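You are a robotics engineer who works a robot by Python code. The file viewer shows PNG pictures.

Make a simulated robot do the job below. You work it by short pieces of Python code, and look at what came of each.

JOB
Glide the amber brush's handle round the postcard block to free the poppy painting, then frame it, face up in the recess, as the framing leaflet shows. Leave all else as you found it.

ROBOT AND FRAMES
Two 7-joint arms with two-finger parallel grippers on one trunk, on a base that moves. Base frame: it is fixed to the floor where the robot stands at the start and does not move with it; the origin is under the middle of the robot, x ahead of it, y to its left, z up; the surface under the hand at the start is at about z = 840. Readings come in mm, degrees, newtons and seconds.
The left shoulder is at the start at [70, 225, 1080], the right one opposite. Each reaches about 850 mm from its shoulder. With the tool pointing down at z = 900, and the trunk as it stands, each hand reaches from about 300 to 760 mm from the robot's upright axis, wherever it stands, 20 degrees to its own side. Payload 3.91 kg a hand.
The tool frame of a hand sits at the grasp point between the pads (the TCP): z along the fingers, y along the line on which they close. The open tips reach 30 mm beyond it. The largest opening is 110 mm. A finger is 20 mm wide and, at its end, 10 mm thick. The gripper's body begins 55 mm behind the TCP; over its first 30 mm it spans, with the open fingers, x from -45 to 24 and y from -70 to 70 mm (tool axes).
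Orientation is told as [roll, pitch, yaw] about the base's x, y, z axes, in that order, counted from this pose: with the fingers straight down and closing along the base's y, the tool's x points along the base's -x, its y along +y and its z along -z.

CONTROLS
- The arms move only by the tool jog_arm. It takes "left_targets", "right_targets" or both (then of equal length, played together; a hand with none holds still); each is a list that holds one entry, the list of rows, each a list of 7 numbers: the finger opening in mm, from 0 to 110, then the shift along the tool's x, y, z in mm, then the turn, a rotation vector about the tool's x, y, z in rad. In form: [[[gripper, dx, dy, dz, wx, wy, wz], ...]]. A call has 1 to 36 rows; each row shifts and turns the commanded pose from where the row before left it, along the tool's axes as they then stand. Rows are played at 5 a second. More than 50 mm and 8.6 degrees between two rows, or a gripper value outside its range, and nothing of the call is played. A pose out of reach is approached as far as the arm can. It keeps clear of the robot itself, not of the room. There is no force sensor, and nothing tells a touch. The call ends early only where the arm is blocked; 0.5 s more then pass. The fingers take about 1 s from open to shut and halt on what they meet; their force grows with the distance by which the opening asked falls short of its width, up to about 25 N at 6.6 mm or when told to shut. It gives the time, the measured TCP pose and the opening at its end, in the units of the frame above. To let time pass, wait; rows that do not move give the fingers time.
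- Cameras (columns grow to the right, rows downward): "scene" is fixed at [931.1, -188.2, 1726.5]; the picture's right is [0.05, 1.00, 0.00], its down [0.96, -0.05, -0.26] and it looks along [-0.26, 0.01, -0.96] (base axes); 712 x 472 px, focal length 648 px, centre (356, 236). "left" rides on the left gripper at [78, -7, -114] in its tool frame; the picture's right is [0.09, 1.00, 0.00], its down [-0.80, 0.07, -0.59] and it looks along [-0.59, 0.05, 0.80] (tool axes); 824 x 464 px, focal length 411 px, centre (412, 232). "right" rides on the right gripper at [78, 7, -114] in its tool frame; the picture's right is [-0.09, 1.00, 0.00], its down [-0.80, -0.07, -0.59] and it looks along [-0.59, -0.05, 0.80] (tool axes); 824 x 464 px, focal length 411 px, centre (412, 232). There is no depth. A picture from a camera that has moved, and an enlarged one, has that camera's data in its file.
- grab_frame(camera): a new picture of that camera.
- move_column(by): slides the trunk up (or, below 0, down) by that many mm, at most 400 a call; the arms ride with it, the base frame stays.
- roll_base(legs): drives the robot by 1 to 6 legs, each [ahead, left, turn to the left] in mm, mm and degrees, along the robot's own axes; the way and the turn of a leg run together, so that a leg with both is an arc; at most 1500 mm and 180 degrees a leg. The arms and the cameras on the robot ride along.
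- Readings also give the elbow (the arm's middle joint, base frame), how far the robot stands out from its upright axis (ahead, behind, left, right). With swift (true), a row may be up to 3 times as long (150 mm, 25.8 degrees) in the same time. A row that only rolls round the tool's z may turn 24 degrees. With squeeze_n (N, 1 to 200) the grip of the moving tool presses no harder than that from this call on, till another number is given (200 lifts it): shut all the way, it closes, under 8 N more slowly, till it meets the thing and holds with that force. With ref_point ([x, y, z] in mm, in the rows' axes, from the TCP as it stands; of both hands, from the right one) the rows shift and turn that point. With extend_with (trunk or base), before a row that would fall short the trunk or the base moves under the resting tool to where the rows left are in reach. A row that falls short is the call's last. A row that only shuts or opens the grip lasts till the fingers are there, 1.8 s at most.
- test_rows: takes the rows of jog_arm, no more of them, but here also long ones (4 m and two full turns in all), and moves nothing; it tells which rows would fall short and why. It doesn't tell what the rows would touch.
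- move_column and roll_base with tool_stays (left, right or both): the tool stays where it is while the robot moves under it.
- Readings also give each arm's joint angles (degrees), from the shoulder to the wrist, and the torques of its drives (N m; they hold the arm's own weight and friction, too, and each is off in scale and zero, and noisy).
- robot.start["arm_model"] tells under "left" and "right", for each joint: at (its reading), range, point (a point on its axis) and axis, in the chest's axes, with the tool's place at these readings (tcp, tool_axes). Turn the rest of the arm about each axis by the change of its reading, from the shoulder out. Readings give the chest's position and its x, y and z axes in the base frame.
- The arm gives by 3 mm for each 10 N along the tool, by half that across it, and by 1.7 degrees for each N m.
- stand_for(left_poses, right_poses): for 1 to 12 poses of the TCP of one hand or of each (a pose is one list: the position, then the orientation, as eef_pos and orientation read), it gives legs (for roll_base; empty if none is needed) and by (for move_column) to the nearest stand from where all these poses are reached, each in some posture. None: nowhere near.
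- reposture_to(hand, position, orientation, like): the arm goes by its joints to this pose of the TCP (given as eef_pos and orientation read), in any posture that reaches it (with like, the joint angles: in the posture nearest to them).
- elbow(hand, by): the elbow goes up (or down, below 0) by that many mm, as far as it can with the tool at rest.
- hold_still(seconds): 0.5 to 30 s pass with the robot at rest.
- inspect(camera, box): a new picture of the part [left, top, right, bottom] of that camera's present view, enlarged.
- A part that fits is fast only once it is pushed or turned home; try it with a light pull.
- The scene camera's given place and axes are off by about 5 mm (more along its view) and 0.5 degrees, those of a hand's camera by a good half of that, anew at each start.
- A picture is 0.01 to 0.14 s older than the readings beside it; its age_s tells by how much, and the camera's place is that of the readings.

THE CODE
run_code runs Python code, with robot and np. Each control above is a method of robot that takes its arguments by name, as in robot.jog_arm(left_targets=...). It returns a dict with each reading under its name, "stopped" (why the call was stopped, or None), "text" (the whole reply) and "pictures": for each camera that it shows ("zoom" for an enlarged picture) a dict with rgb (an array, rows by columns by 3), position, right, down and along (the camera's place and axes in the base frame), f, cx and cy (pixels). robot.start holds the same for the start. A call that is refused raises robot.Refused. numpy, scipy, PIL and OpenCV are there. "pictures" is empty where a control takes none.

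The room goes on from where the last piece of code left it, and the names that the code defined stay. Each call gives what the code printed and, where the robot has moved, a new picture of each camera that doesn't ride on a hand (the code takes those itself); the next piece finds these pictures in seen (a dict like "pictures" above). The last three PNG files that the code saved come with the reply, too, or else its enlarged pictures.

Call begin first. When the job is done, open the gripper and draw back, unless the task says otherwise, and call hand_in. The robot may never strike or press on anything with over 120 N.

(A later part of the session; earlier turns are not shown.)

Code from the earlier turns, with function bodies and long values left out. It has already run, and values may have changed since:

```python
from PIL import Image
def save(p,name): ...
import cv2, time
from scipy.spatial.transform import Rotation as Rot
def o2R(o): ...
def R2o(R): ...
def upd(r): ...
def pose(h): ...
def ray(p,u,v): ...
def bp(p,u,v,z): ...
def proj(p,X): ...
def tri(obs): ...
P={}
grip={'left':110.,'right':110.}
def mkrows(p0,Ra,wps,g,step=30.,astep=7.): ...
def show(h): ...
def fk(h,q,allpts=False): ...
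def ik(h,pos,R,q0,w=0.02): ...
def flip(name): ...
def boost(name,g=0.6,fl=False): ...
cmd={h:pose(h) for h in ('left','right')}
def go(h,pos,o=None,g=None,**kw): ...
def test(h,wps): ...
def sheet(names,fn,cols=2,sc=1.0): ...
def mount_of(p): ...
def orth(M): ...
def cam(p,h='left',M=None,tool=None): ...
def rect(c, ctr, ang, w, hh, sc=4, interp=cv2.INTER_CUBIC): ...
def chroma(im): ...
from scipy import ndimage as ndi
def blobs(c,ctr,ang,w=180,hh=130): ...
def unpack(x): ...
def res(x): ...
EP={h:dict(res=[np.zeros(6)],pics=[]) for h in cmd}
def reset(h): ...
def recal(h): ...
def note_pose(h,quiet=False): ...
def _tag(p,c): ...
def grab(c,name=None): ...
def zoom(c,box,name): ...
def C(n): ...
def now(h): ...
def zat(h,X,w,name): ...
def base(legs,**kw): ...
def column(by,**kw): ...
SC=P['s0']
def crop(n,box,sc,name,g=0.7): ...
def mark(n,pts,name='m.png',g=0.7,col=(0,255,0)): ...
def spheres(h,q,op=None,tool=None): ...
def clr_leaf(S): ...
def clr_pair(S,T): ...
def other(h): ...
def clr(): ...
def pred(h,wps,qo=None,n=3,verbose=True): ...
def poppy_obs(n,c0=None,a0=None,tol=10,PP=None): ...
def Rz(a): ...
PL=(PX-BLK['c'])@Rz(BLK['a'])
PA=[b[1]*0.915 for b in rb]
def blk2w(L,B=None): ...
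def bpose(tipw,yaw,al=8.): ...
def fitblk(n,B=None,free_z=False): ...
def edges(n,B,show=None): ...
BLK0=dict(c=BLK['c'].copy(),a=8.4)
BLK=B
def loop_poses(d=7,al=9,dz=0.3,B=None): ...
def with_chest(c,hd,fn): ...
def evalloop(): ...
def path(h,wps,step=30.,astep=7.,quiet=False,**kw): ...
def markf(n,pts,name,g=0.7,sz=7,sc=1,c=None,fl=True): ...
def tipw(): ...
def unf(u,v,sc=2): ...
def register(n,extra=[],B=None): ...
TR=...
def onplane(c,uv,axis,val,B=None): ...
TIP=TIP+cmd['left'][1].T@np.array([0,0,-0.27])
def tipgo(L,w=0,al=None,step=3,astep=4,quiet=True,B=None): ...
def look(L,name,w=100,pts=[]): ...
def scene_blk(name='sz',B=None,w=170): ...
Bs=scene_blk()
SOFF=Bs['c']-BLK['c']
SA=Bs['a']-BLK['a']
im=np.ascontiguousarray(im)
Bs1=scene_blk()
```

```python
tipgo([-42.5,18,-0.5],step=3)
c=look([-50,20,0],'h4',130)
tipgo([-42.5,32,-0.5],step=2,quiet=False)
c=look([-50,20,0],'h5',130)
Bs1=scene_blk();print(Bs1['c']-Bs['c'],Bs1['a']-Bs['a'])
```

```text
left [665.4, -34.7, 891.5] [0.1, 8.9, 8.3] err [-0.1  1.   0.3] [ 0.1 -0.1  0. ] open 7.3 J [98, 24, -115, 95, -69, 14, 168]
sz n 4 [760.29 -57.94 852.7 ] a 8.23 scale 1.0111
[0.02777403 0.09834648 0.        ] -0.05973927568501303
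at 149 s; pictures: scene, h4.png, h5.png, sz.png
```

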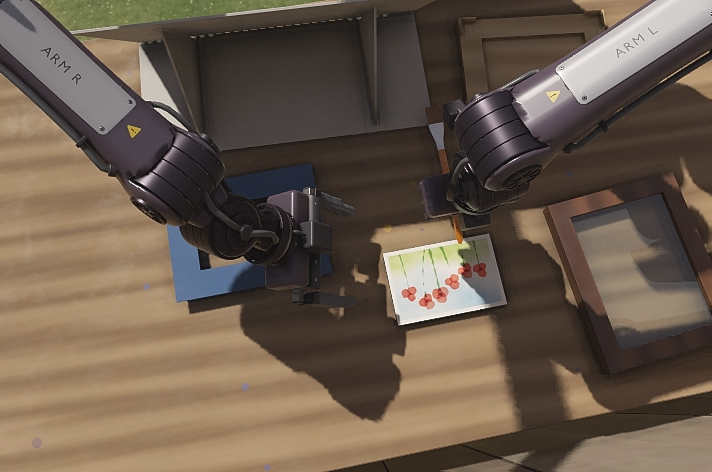

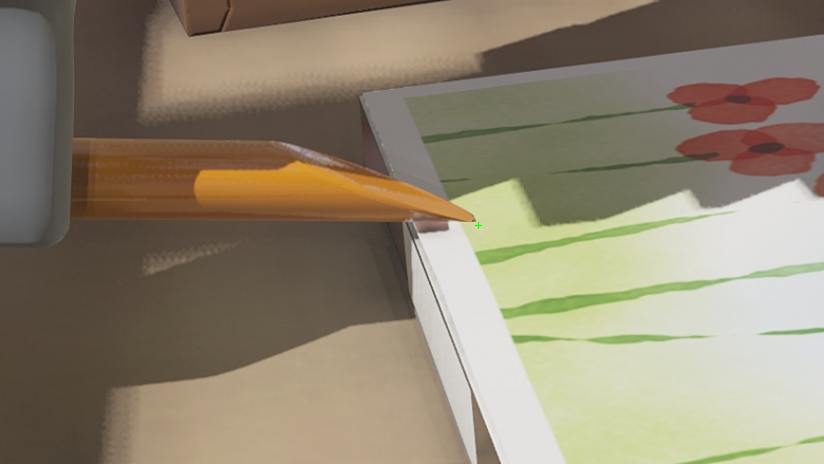

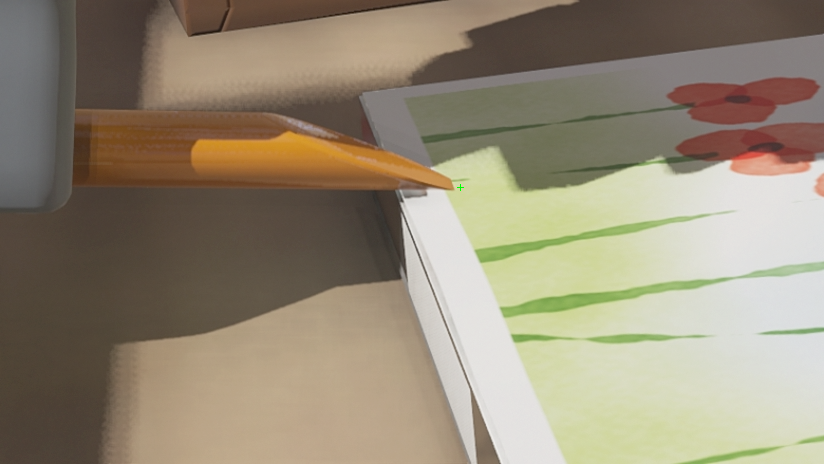

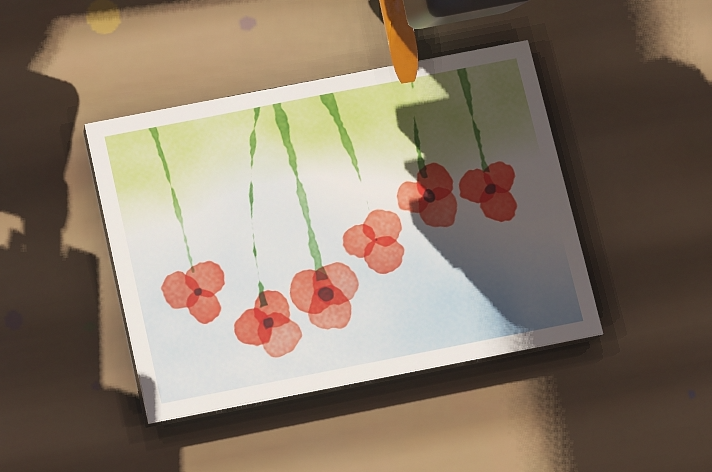

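```python
tipgo([-42.5,32,4],step=2)
tipgo([-60,32,4],step=5)
tipgo([-60,0,1],step=8)
c=look([-50,10,0],'h6',100)
zat('scene',blk2w([-40,15,0])+SOFF,60,'sz2')
```

```text
at 153 s; pictures: scene, h6.png, sz2.png
```

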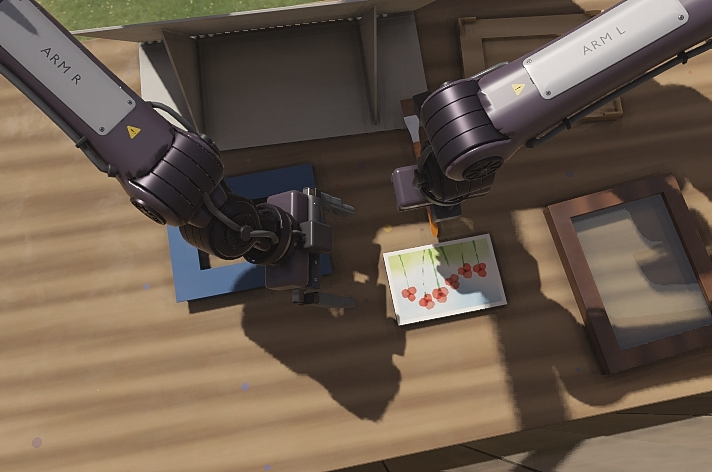

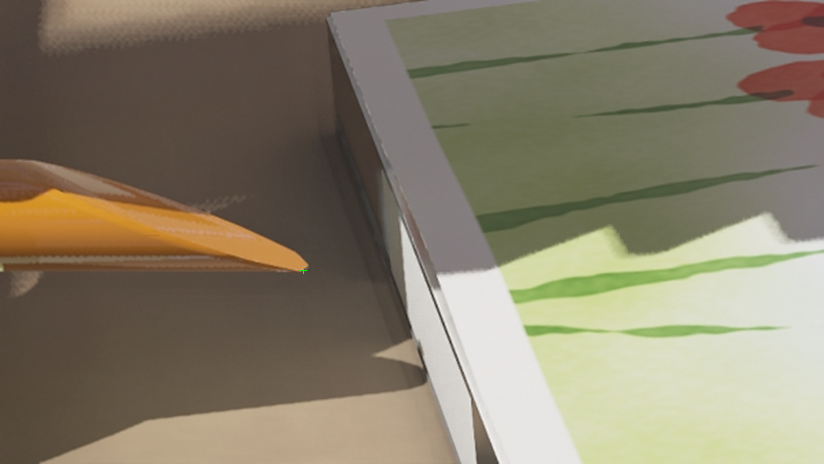

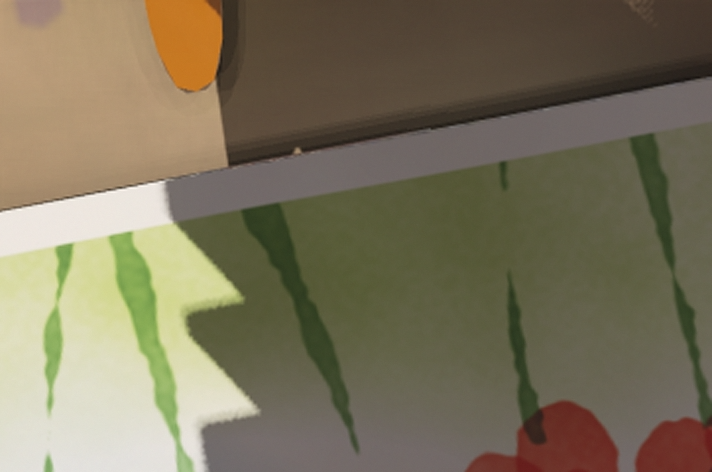

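```python
AL=6.
def strip(names,fn,cols=3,sc=0.6):
    ims=[cv2.resize(np.array(Image.open(n+'.png')),None,fx=sc,fy=sc,interpolation=cv2.INTER_AREA) for n in names]
    while len(ims)%cols: ims.append(np.zeros_like(ims[0]))
    Image.fromarray(np.vstack([np.hstack(ims[i:i+cols]) for i in range(0,len(ims),cols)])).save(fn)
    import os
    for n in names: os.remove(n+'.png')
nn=[]
for i,L in enumerate([[-53,-0.5,-0.1],[-50,-0.5,-0.15],[-47.5,-0.5,-0.2],[-45,-0.5,-0.8],[-42,-0.5,-1.0],[-39,-0.5,-1.1]]):
    tipgo(L,step=1.5);look([-48,0,0],'k%d'%i,90);nn.append('k%d'%i)
strip(nn,'cs.png',2,0.8)
```

```text
at 158 s; pictures: scene, cs.png
```

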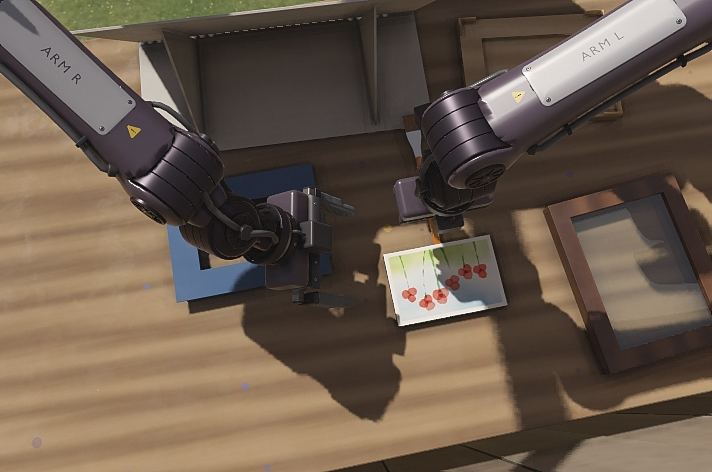

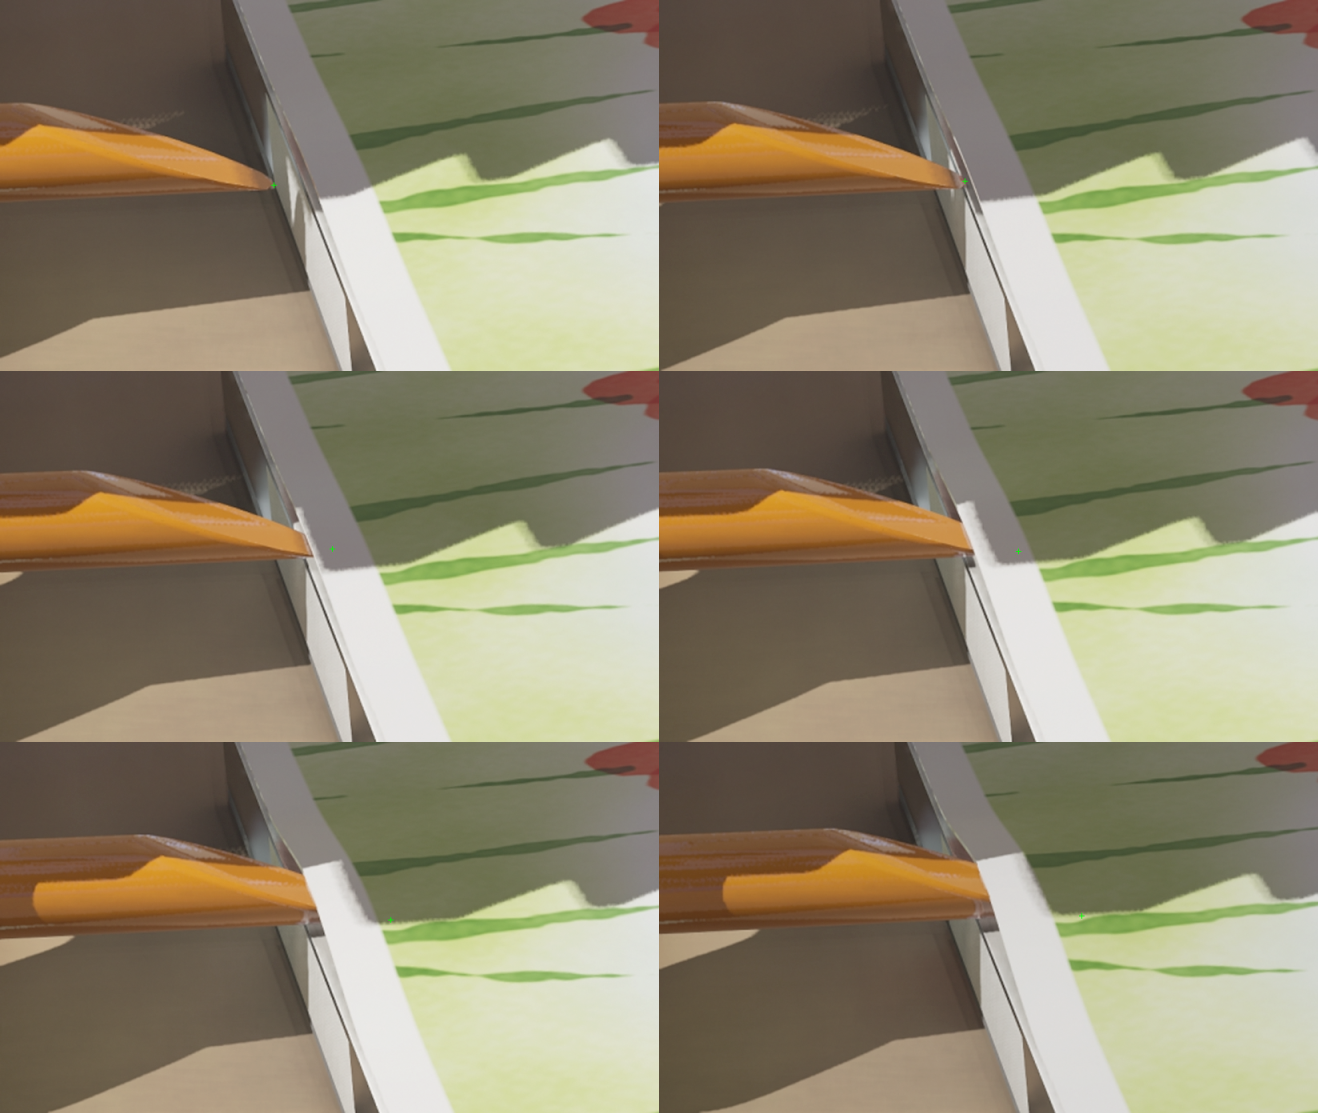

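```python
Bs1=scene_blk();print(Bs1['c']-Bs['c'],Bs1['a']-Bs['a'])
nn=[]
for i,y in enumerate([2,5,8,11,14,17]):
    tipgo([-39,y,-1.1],step=1.5);look([-48,10,0],'k%d'%i,90);nn.append('k%d'%i)
Bs1=scene_blk();print(Bs1['c']-Bs['c'],Bs1['a']-Bs['a'])
strip(nn,'cs.png',2,0.8)
```

```text
sz n 5 [761.63 -57.88 852.7 ] a 7.98 scale 1.0119
[1.36596004 0.15604896 0.        ] -0.3112653735544262
sz n 2 [764.25 -57.99 852.7 ] a 15.06 scale 0.7546
[3.98656363 0.04916809 0.        ] 6.768383593151393
at 163 s; pictures: scene, sz.png, cs.png
```

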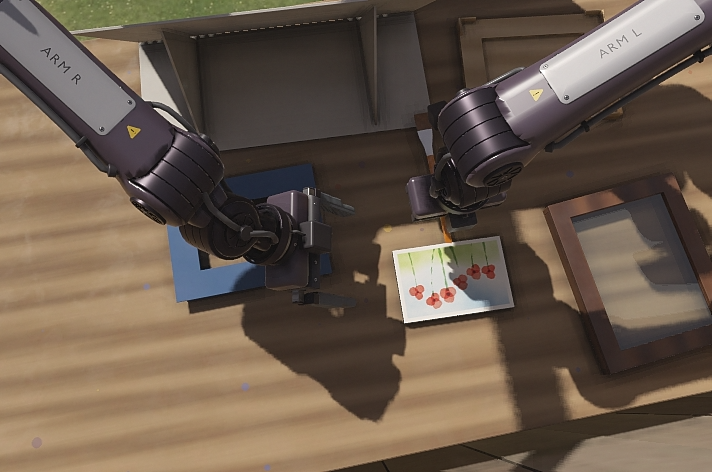

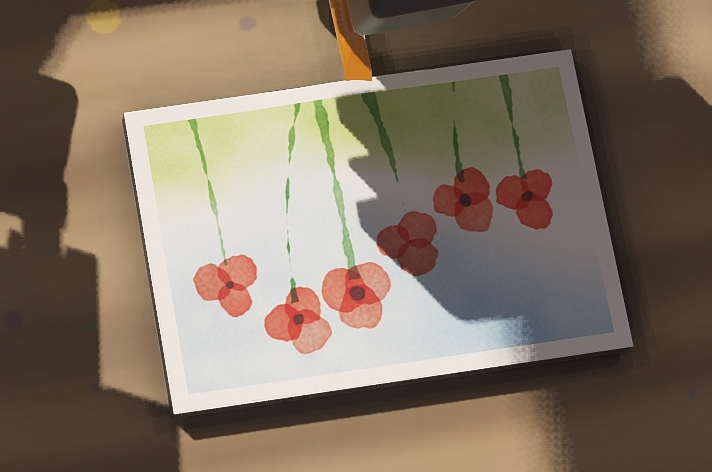

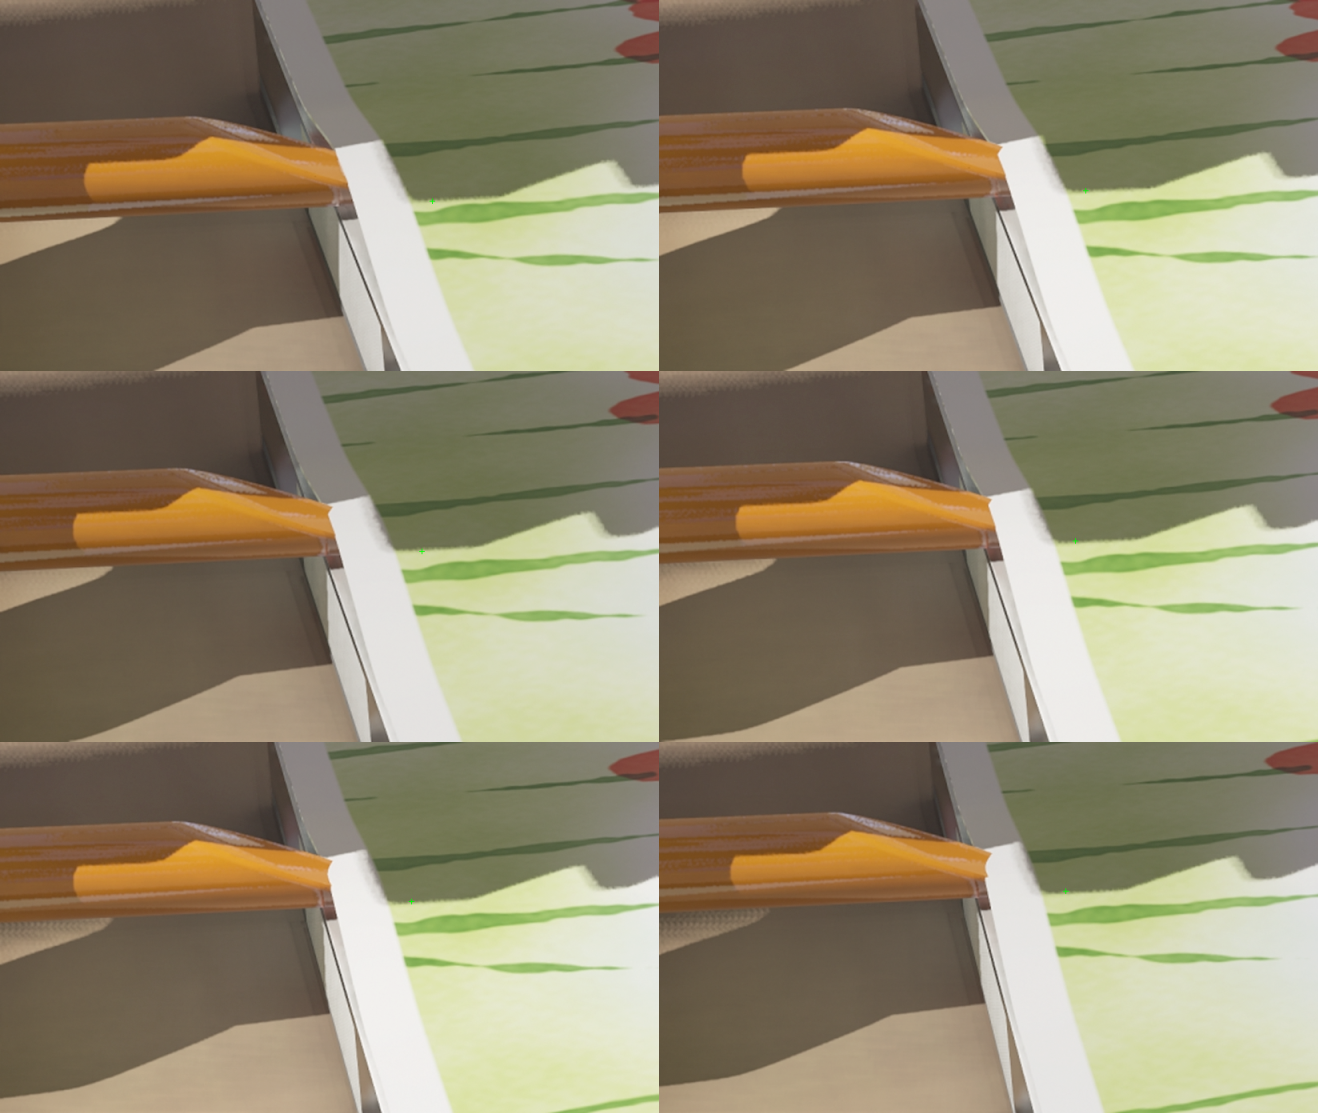

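```python
import itertools
def fitblk(n,B=None,verbose=True,w=240,hh=190):
    B=dict(BLK if B is None else B);c=C(n)
    bl=blobs(c,B['c'],B['a'],w,hh)
    if len(bl)<2: print('few blobs');return None
    Q=np.array([b[0][0]+1j*b[0][1] for b in bl]);A=np.array([b[1] for b in bl]);L=PL[:6,0]+1j*PL[:6,1];best=None
    for i,j in itertools.permutations(range(len(Q)),2):
        for a,b in itertools.combinations(range(6),2):
            k=(Q[j]-Q[i])/(L[b]-L[a])
            if abs(abs(k)-1)>0.05: continue
            k/=abs(k);t=Q[i]-k*L[a]
            if abs((np.degrees(np.angle(k))-B['a']+180)%360-180)>40: continue
            D=abs((k*L+t)[:,None]-Q[None]);m=[(x,D[x].argmin()) for x in range(6) if D[x].min()<2.5 and abs(A[D[x].argmin()]/PA[x]-1)<0.17]
            sc=len(m)-0.001*abs(t-(B['c'][0]+1j*B['c'][1]))
            if len(m)>=2 and (best is None or sc>best[0]): best=(sc,m)
    if best is None: print('no match');return None
    l=L[[x for x,_ in best[1]]];q=Q[[y for _,y in best[1]]]
    k=((q-q.mean())*(l-l.mean()).conj()).sum()/(abs(l-l.mean())**2).sum();t=q.mean()-k/abs(k)*l.mean()
    a=np.degrees(np.angle(k));a=B['a']+(a-B['a']+180)%360-180
    out=dict(c=np.array([t.real,t.imag,B['c'][2]]),a=a)
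    if verbose: print(n,'n',len(l),out['c'].round(2),'a %.2f scale %.4f'%(a,abs(k)))
    return out
Bs1=scene_blk()
zoom('right',[255,105,505,245],'g4');P['g4']['cmd']=TR;EP['right']['pics'].pop()
B=fitblk('g4');print(Bs1['c']-SOFF,Bs1['a']-SA)
```

```text
sz n 4 [760.77 -46.62 852.7 ] a 5.53 scale 1.0104
g4 n 4 [763.12 -42.82 852.7 ] a 5.56 scale 1.0006
[763.19259895 -42.51968887 852.7       ] 5.474496048734766
at 163 s; pictures: sz.png, g4.png
```

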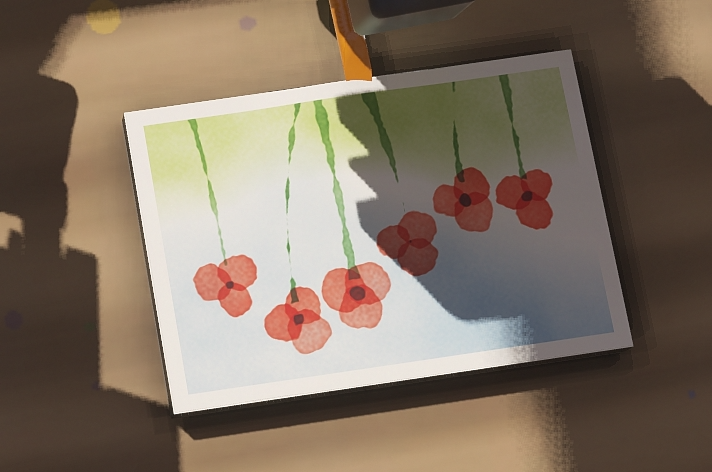

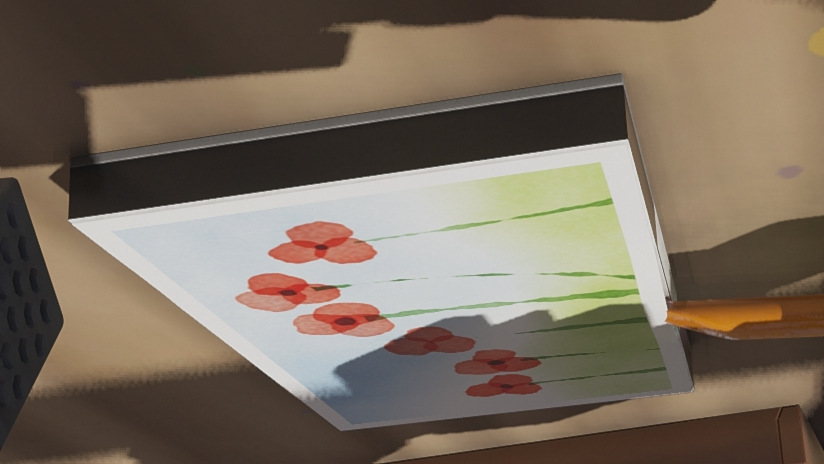

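```python
BLK=dict(c=np.array([763.15,-42.7,852.7]),a=5.5)
print('tip local',((tipw()-BLK['c'])@Rz(BLK['a'])).round(1))
# right-hand bias: where the camera really was against its commanded pose
RB=TR[0]-cmd['right'][0];print(RB)
def holdpose(B=None,fy=-57,pit=-40,zf=848.3):
    B=BLK if B is None else B
    R=o2R([0,pit,B['a']+90]);F=blk2w([0,fy,0],B);F[2]=zf
    return F-R[:,2]*30,R
hp,hR=holdpose()
wr=[(hp+[0,-35,30],hR),(hp-hR[:,2]*25,hR),(hp,hR)]
pred('right',wr)
def az(c,u,v):
    o,d=ray(c,u,v);return o[:2],d[:2]/np.linalg.norm(d[:2])
def xing(a,b):
    t=np.linalg.solve(np.c_[a[1],-b[1]],b[0]-a[0]);return a[0]+a[1]*t[0]
print('plank',xing(az(P['r5'],520,216),az(P['r3'],494,250)), 'post',xing(az(P['r5'],190,165),az(P['r3'],262,265)))
print([az(SC,u,v) for u,v in[(385,467),(620,413)]])
print([az(P['r5'],u,v) for u,v in[(329,200),(417,200),(517,200),(605,125),(730,130)]])
```

```text
tip local [-41.3   4.   -1.1]
[ 0.10966606 -1.604426   -0.69006773]
[ 770. -154.  901.] [  0. -40.  95.] err 0.0 [94, 25, -125, 77, -23, 35, 62] leaf (81, 5) pair (46, (33, 24))
[ 772. -135.  890.] [  0. -40.  95.] err 0.0 [92, 22, -124, 75, -22, 34, 63] leaf (73, 5) pair (30, (25, 24))
[ 770. -119.  871.] [  0. -40.  95.] err 0.0 [90, 19, -124, 72, -21, 33, 63] leaf (62, 5) pair (20, (25, 24))
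plank [1039.59210651 -132.7457601 ] post [ 958.97880105 -606.86668482]
[(array([ 931.1, -188.2]), array([0.89893205, 0.43808809])), (array([ 931.1, -188.2]), array([0.05169065, 0.99866314]))]
[(array([ 502.9, -261.1]), array([ 0.95808844, -0.28647257])), (array([ 502.9, -261.1]), array([ 0.99914972, -0.04122912])), (array([ 502.9, -261.1]), array([0.97257086, 0.2326068 ])), (array([ 502.9, -261.1]), array([0.87901852, 0.47678762])), (array([ 502.9, -261.1]), array([0.74827144, 0.66339269]))]
at 163 s; pictures: none, as the robot has not moved
```

```python
print(bp(P['l4'],611,151,0),bp(P['l2'],626,108,0),bp(P['l3'],622,83,0),bp(P['l8'],686,168,0))
print(tri([(P['l4'],611,151),(P['l2'],626,108),(P['l8'],686,168)]))
print(bp(P['l4'],570,153,0),bp(P['l8'],640,165,0))
print([bp(SC,u,v,840).round() for u,v in[(268,471),(500,429),(711,391)]])
zoom('scene',[400,330,712,472],'t');boost('t',0.6)
```

```text
[ 839.73933926 1025.71556384    0.        ] [ 825.02120613 1019.94477271    0.        ] [844.7790512  968.80216418   0.        ] [544.62613437 980.85917148   0.        ]
(array([ 812.18538119, 1123.88208445, -172.79281824]), [[11.2, -27.5], [11.4, -22.3], [-22.7, 45.0]])
[857.10056198 901.52841231   0.        ] [547.08389172 840.07849423   0.        ]
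[array([ 999., -305.,  840.]), array([961.,  -1., 840.]), array([927., 285., 840.])]
at 163 s; pictures: t.png
```

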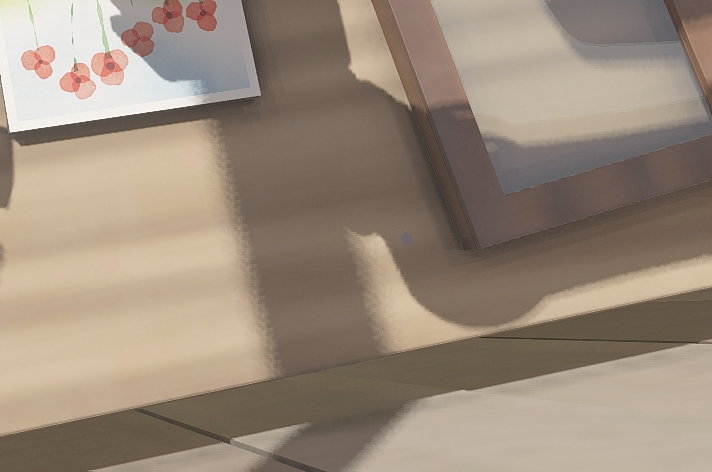

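```python
cmd['right']=(TR[0].copy(),TR[1].copy());EP['right']=dict(res=[np.zeros(6)],pics=[])
path('right',wr[:1],step=15);clr()
path('right',wr[1:2],step=8);clr()
grab('right','m0');B=fitblk('m0')
zoom('right',[240,90,590,290],'m1');TR1=register('m1')
t,R=TR1
markf('m1',[blk2w([x,y,0]) for x in(-50,50) for y in(-75,75)],'m1.png',c=cam(P['m1'],'right',tool=TR1))
```

```text
right [770.2, -152.2, 900.9] [-0.3, -40.0, 95.8] err [-0.3  1.4 -0.4] [ 0.  -0.2  0.1] open 109.9 J [94, 26, -124, 78, -24, 33, 62]
clear: leaf L (109, 26) R (81, 5) pair (44, (24, 33))
right [770.9, -132.9, 889.7] [-0.3, -40.0, 95.8] err [-1.1  1.7 -0.7] [ 0.  -0.2  0.1] open 109.9 J [92, 23, -123, 76, -24, 32, 62]
clear: leaf L (109, 26) R (74, 5) pair (28, (24, 25))
no match
m1 4 [ 0.51  0.2   0.11 -0.13 -0.05  0.11] [ 0.3 -0.3  0.2 -0.3 -0.  -0.1 -0.4  0.5]
at 165 s; pictures: scene, m0.png, m1.png
```

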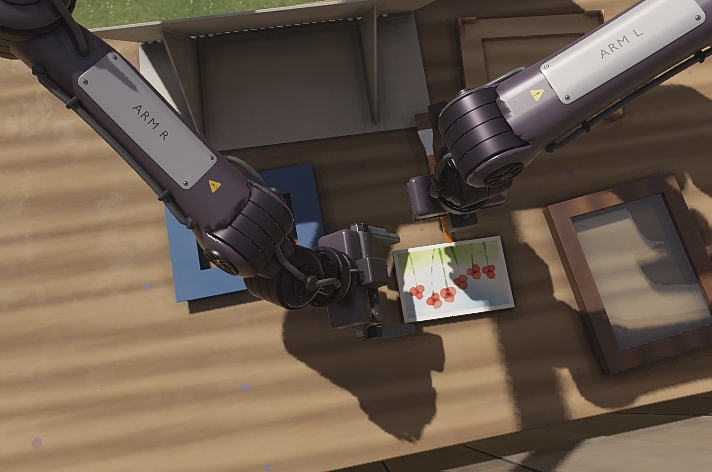

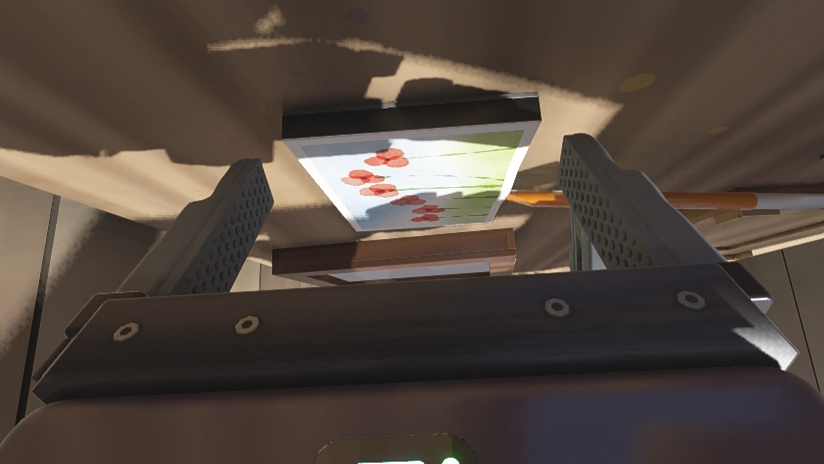

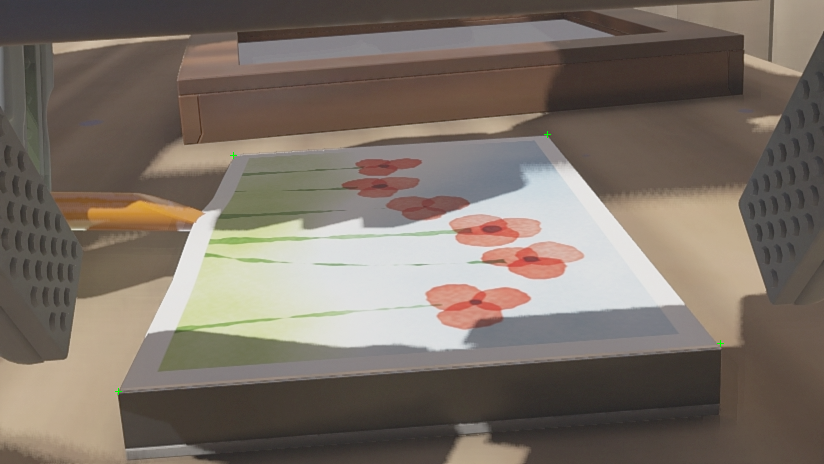

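```python
cmd['right']=(cmd['right'][0]+[0.5,0.2,0.1],cmd['right'][1])
path('right',[(hp,hR)],step=5);clr()
go('right',hp,g=0,squeeze_n=15)
r=upd(robot.hold_still(seconds=0.5));print(r['right_opening'])
grab('right','m2');zoom('right',[240,110,590,310],'m3');boost('m3',0.7,True)
Bs1=scene_blk();print(Bs1['c']-SOFF,Bs1['a']-SA)
```

```text
right [769.4, -118.4, 870.9] [-0.3, -40.0, 95.8] err [-1.1  0.2 -0.4] [ 0.  -0.2  0.1] open 109.9 J [89, 20, -123, 73, -23, 31, 62]
clear: leaf L (109, 26) R (62, 5) pair (16, (24, 25))
right [769.7, -118.3, 871.1] [-0.3, -40.0, 95.8] err [-0.8  0.3 -0.2] [ 0.  -0.2  0.1] open 100.0 J [89, 20, -122, 73, -23, 31, 62]
100.0
sz n 5 [760.47 -45.7  852.7 ] a 4.58 scale 1.0124
[762.88760566 -41.60502626 852.7       ] 4.517998863897434
at 168 s; pictures: scene, m2.png, m3.png, sz.png
```

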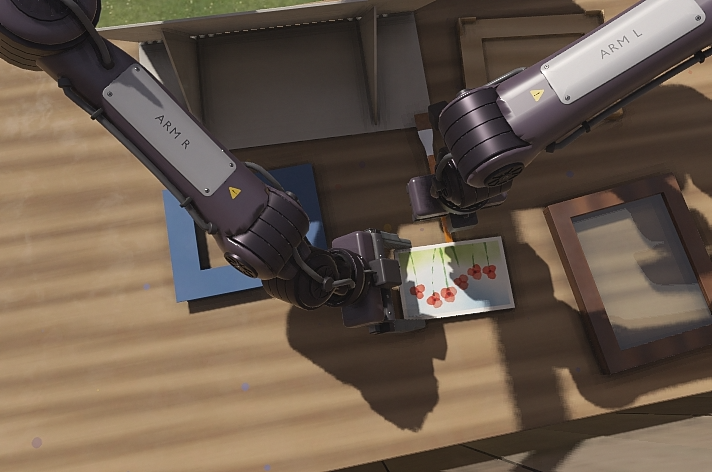

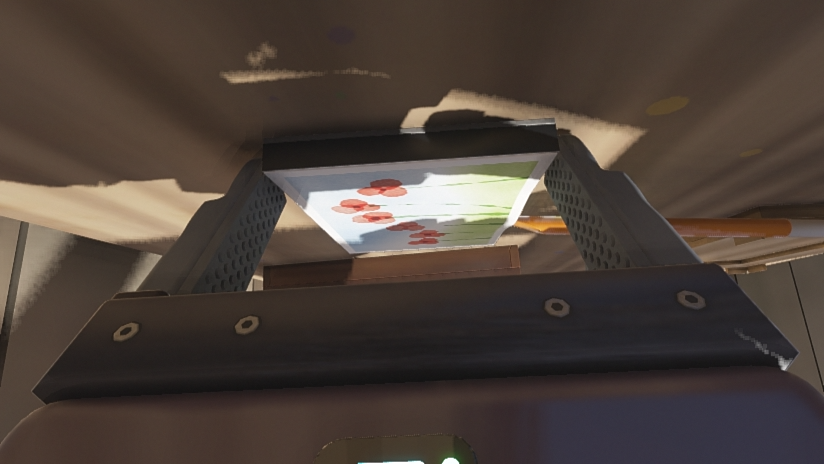

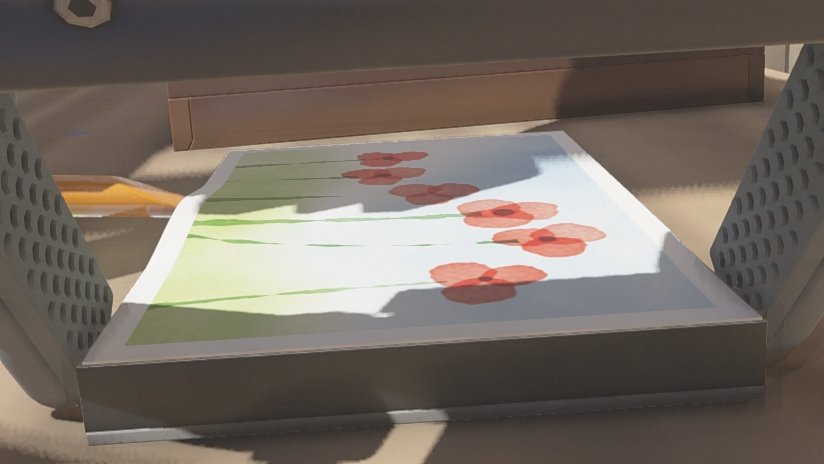

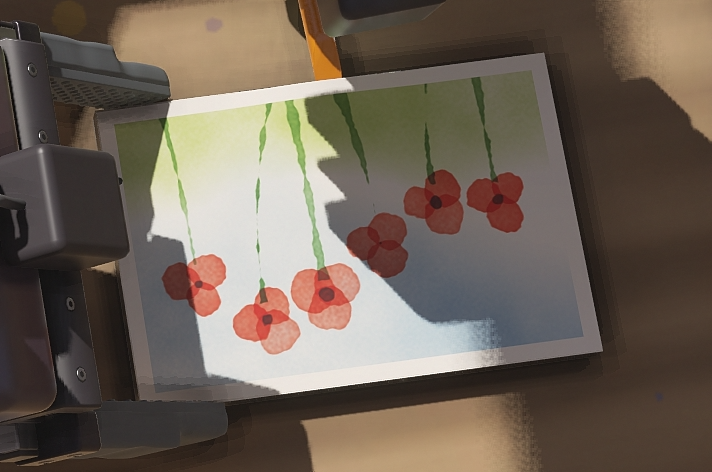

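```python
def path2(wl,wr,n,**kw):
    rows={}
    for h,wp in(('left',wl),('right',wr)):
        p,R=cmd[h];p1=np.array(wp[0],float);rv=Rot.from_matrix(R.T@wp[1]).as_rotvec();g=wp[2] if len(wp)>2 and wp[2] is not None else grip[h];rr=[]
        for i in range(n):
            rr.append([float(g)]+(R.T@(p1-p)/n).tolist()+(rv/n).tolist());R=R@Rot.from_rotvec(rv/n).as_matrix()
        rows[h]=rr;grip[h]=g
    r=upd(robot.jog_arm(left_targets=[rows['left']],right_targets=[rows['right']],**kw))
    odd=[l for l in r['text'].split('\n') if 'out of reach' in l or 'blocked' in l or 'short' in l]
    ok=not(r['stopped'] or odd)
    if not ok: print('STOPPED',r['stopped'],odd)
    for h,wp in(('left',wl),('right',wr)):
        if ok: cmd[h]=(np.array(wp[0],float),wp[1].copy())
        else: reset(h)
        note_pose(h)
    return r
def upd_blk():
    global BLK
    B=scene_blk(w=200)
    if B is None: return
    new=dict(c=B['c']-SOFF,a=B['a']-SA);print('block moved',(new['c']-BLK['c']).round(2),round(new['a']-BLK['a'],2));BLK=new
    print('tip local',((tipw()-BLK['c'])@Rz(BLK['a'])).round(1))
upd_blk()
d=np.array([-26,-42,0.])
pred('right',[(cmd['right'][0]+d,cmd['right'][1])]);pred('left',[(cmd['left'][0]+d,cmd['left'][1])])
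test('left',[(cmd['left'][0]+d,cmd['left'][1])])
```

```text
sz n 5 [760.44 -45.71 852.7 ] a 4.57 scale 1.0125
block moved [-0.29  1.09  0.  ] -0.98
tip local [-41.2   2.2  -1.1]
[ 744. -161.  871.] [  0. -40.  95.] err 0.0 [91, 28, -124, 81, -23, 30, 60] leaf (63, 5) pair (28, (25, 24))
[643. -92. 888.] [0. 6. 8.] err 0.0 [86, 20, -101, 93, -78, 1, 172] leaf (87, 26) pair (3, (24, 25))
every row is in reach
at 168 s; pictures: scene, sz.png
```

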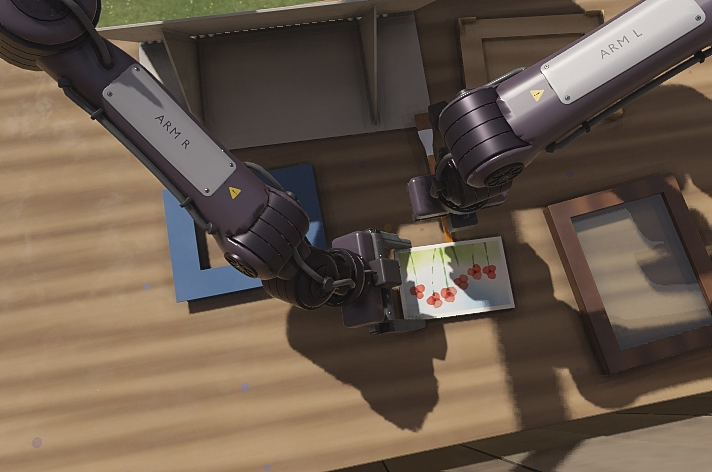

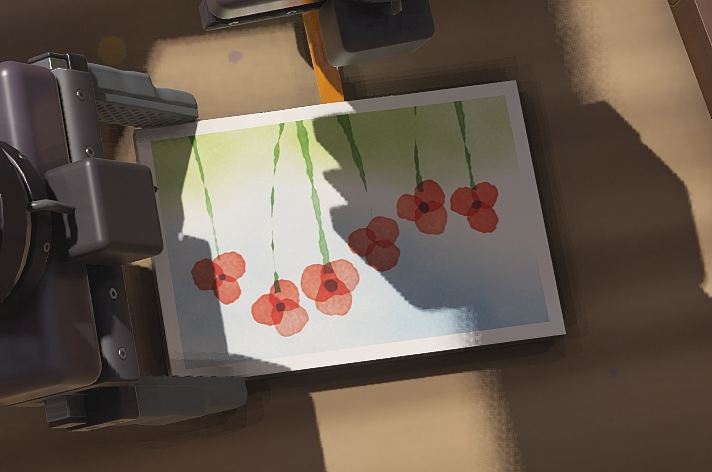

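```python
ref_c=Bs['c'];o=np.array(SC['position'],float)
SD=(ref_c-o)*(1-1/1.0113)-SOFF;print(SD)
def C(n):
    p=P[n] if isinstance(n,str) else n
    if 'cmd' in p: return cam(p,p.get('hand','left'))
    if abs(p['position'][2]-1726.5)<1:
        q=dict(p);q['position']=np.array(p['position'])+SD;return q
    return p
SC=C(P['s0']);SOFF=np.zeros(3)
fitblk('s0',BLK0);print(BLK0)
upd_blk()
def both_look(i):
    zoom('right',[330,170,570,290],'n%d'%i);boost('n%d'%i,0.75,True)
tipgo([-40,12,-1.1],w=0,step=2);both_look(0)
upd_blk()
tipgo([-40,24,-1.1],w=-3,step=2);both_look(1)
upd_blk()
```

```text
[ 0.51088461  5.55277208 -9.76361119]
s0 n 5 [7.0034e+02 3.3000e-01 8.5270e+02] a 8.50 scale 0.9991
{'c': array([ 6.99711115e+02, -1.82229690e-01,  8.52700000e+02]), 'a': 8.4}
sz n 4 [762.91 -41.62 852.7 ] a 4.76 scale 0.9998
block moved [ 0.05 -0.01  0.  ] 0.19
tip local [-41.2   2.3  -1.1]
sz n 4 [763.66 -41.75 852.7 ] a 4.74 scale 0.9998
block moved [ 0.75 -0.13  0.  ] -0.02
tip local [-40.7  12.2  -1.1]
sz n 4 [763.67 -41.67 852.7 ] a 4.74 scale 1.0001
block moved [0.01 0.08 0.  ] 0.0
tip local [-40.   23.9  -1.1]
at 172 s; pictures: scene, n0.png, n1.png, sz.png
```

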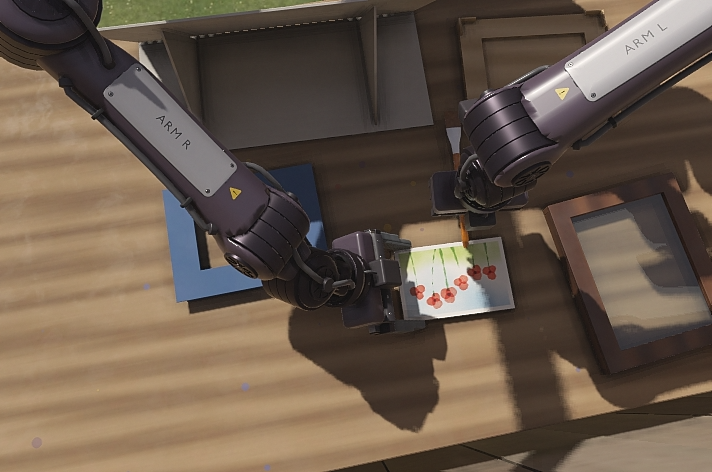

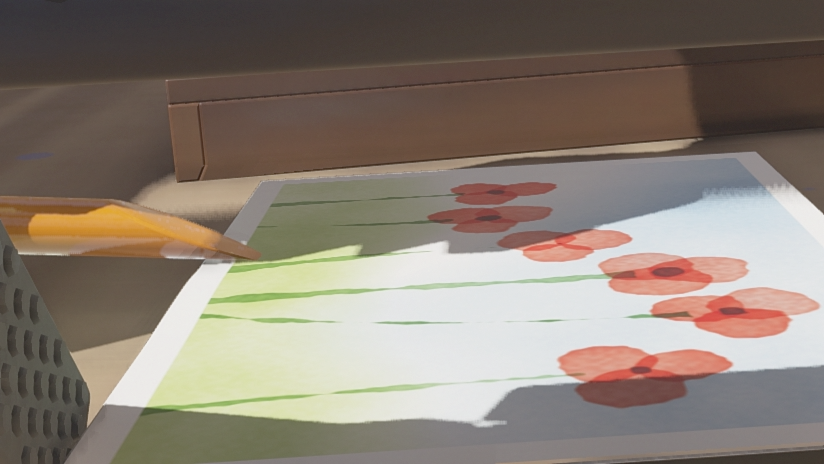

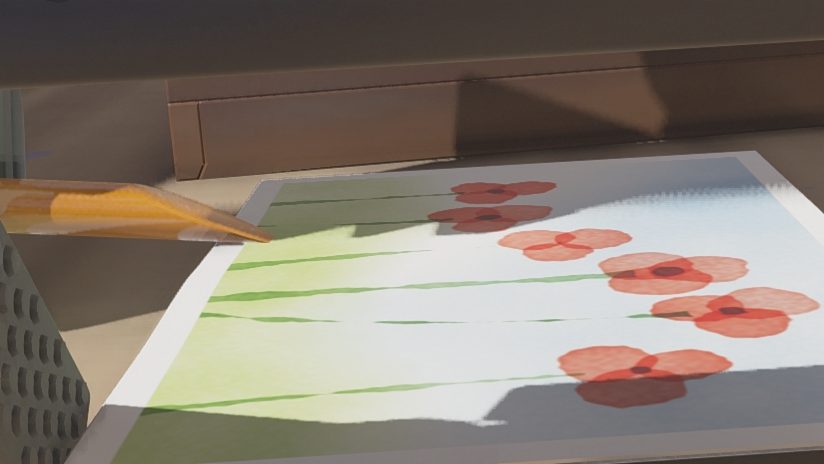

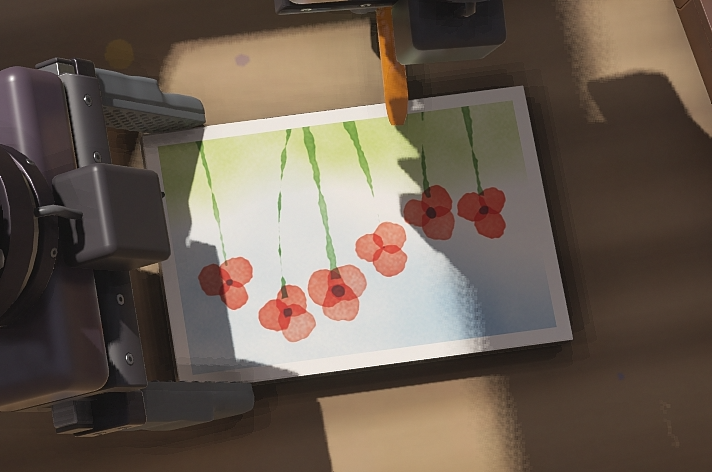

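```python
tipgo([-40,24,3],w=-3,step=2)
tipgo([-56,24,3],w=-3,step=5)
tipgo([-56,0,0],w=-3,step=6)
zoom('right',[240,110,590,310],'m4');TR=register('m4')
markf('m4',[blk2w([x,y,0]) for x in(-50,50) for y in(-75,75)]+[tipw()],'m4.png',c=cam(P['m4'],'right',tool=TR))
tipgo([-52,0,-0.1],w=-3,step=1.5)
c=look([-48,0,0],'h0',100,[[-50,0,-0.6]])
```

```text
m4 4 [-0.15  0.26 -0.16 -0.15 -0.03  0.03] [-0.  -0.2 -0.1 -0.3  0.3 -0.2 -0.1  0.4]
at 177 s; pictures: scene, m4.png, h0.png
```

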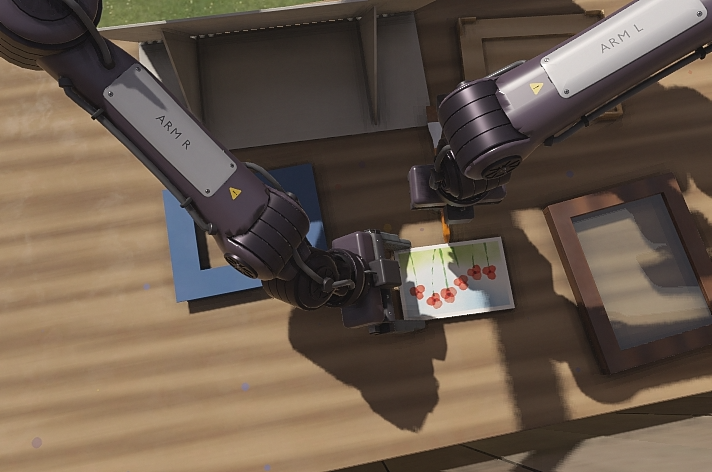

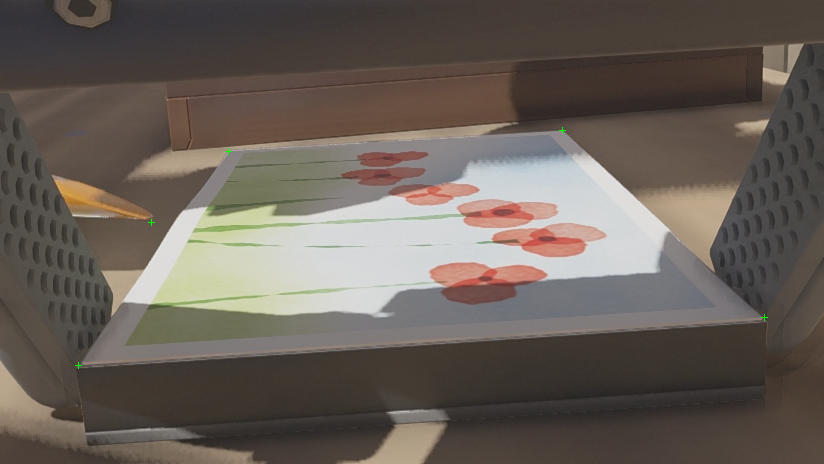

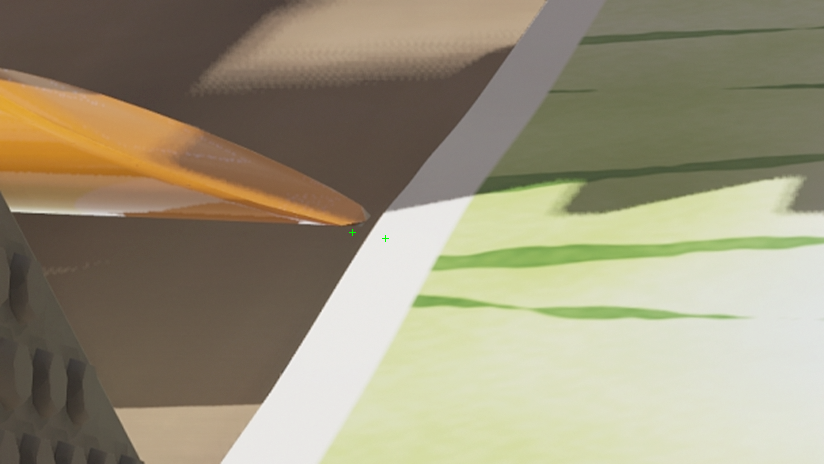

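```python
TIP=TIP+cmd['left'][1].T@np.array([0,0,0.5])
def brush_dz(name,back=16.):
    c=cam(P[name],'right',tool=TR);t,R=cmd['left']
    X=t+R@(TIP+[back,0,0]);u,v=proj(c,X);u2,v2=proj(c,X+[0,0,1]);s=v2-v
    f=c['rgb'].astype(float);m=(f[...,0]-f[...,2])/(f.sum(-1)+10)
    u=int(round(u));col=m[:,max(u-4,0):u+5].mean(1);v0=int(v-2.5*s);v1=int(v+1.5*s)
    lum=f.sum(-1)[:,max(u-4,0):u+5].mean(1)
    g=np.abs(ndi.gaussian_filter1d(lum,1,order=1))/100+np.abs(ndi.gaussian_filter1d(col,1,order=1))*5
    seg=g[v0:v1];i=np.nonzero(seg>0.35*seg.max())[0][0];i+=seg[i:i+4].argmax()
    return round((v0+i+.5-v)/s,2)
nn=[]
for i,L in enumerate([[-52,0,-0.1],[-49,0,-0.1],[-46,0,-0.3],[-43,0,-0.6],[-40,0,-0.6],[-40,0,-1.1]]):
    tipgo(L,w=-3,step=1.5);look([-46,0,1],'k%d'%i,110);nn.append('k%d'%i);print(L,brush_dz('k%d'%i))
strip(nn,'cs.png',2,0.8)
```

```text
[-52, 0, -0.1] 0.09
[-49, 0, -0.1] -0.18
[-46, 0, -0.3] -0.54
[-43, 0, -0.6] 0.05
[-40, 0, -0.6] -0.15
[-40, 0, -1.1] 0.21
at 180 s; pictures: scene, cs.png
```

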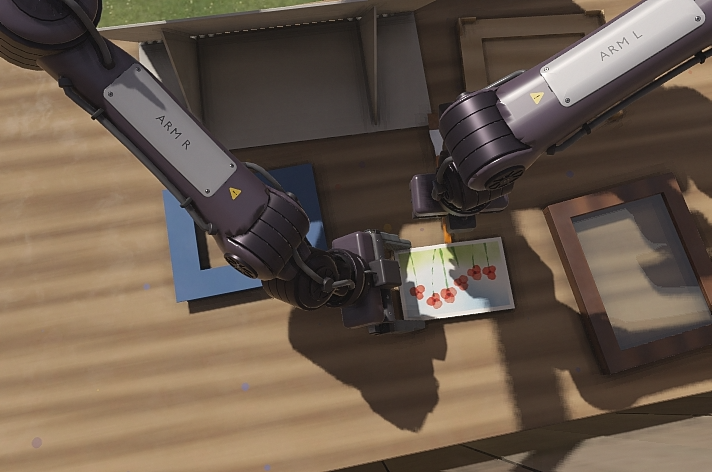

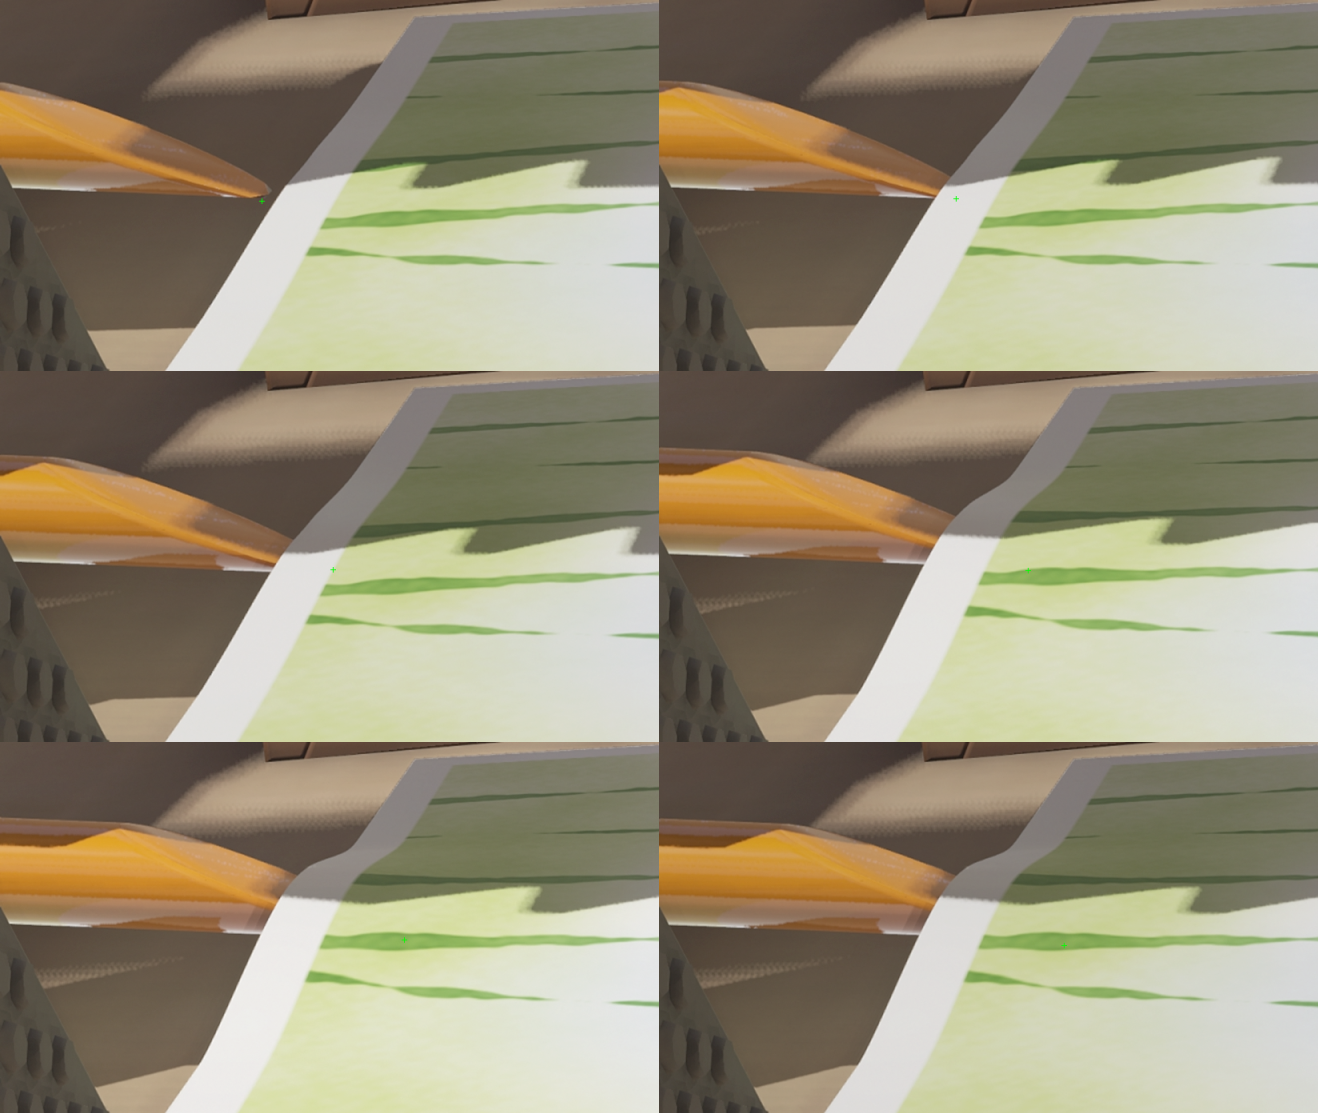

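```python
nn=[]
for i,y in enumerate([1.5,3,4.5,6,7.5,9,10.5,12]):
    L=[-40,y,-0.8]
    tipgo(L,w=-3,step=1.5);look([-46,5,1],'k%d'%i,110);nn.append('k%d'%i);print(L,brush_dz('k%d'%i))
strip(nn,'cs.png',2,0.8)
```

```text
[-40, 1.5, -0.8] -0.16
[-40, 3, -0.8] -0.3
[-40, 4.5, -0.8] -0.07
[-40, 6, -0.8] 0.46
[-40, 7.5, -0.8] 0.64
[-40, 9, -0.8] 0.24
[-40, 10.5, -0.8] 0.35
[-40, 12, -0.8] 0.54
at 185 s; pictures: scene, cs.png
```

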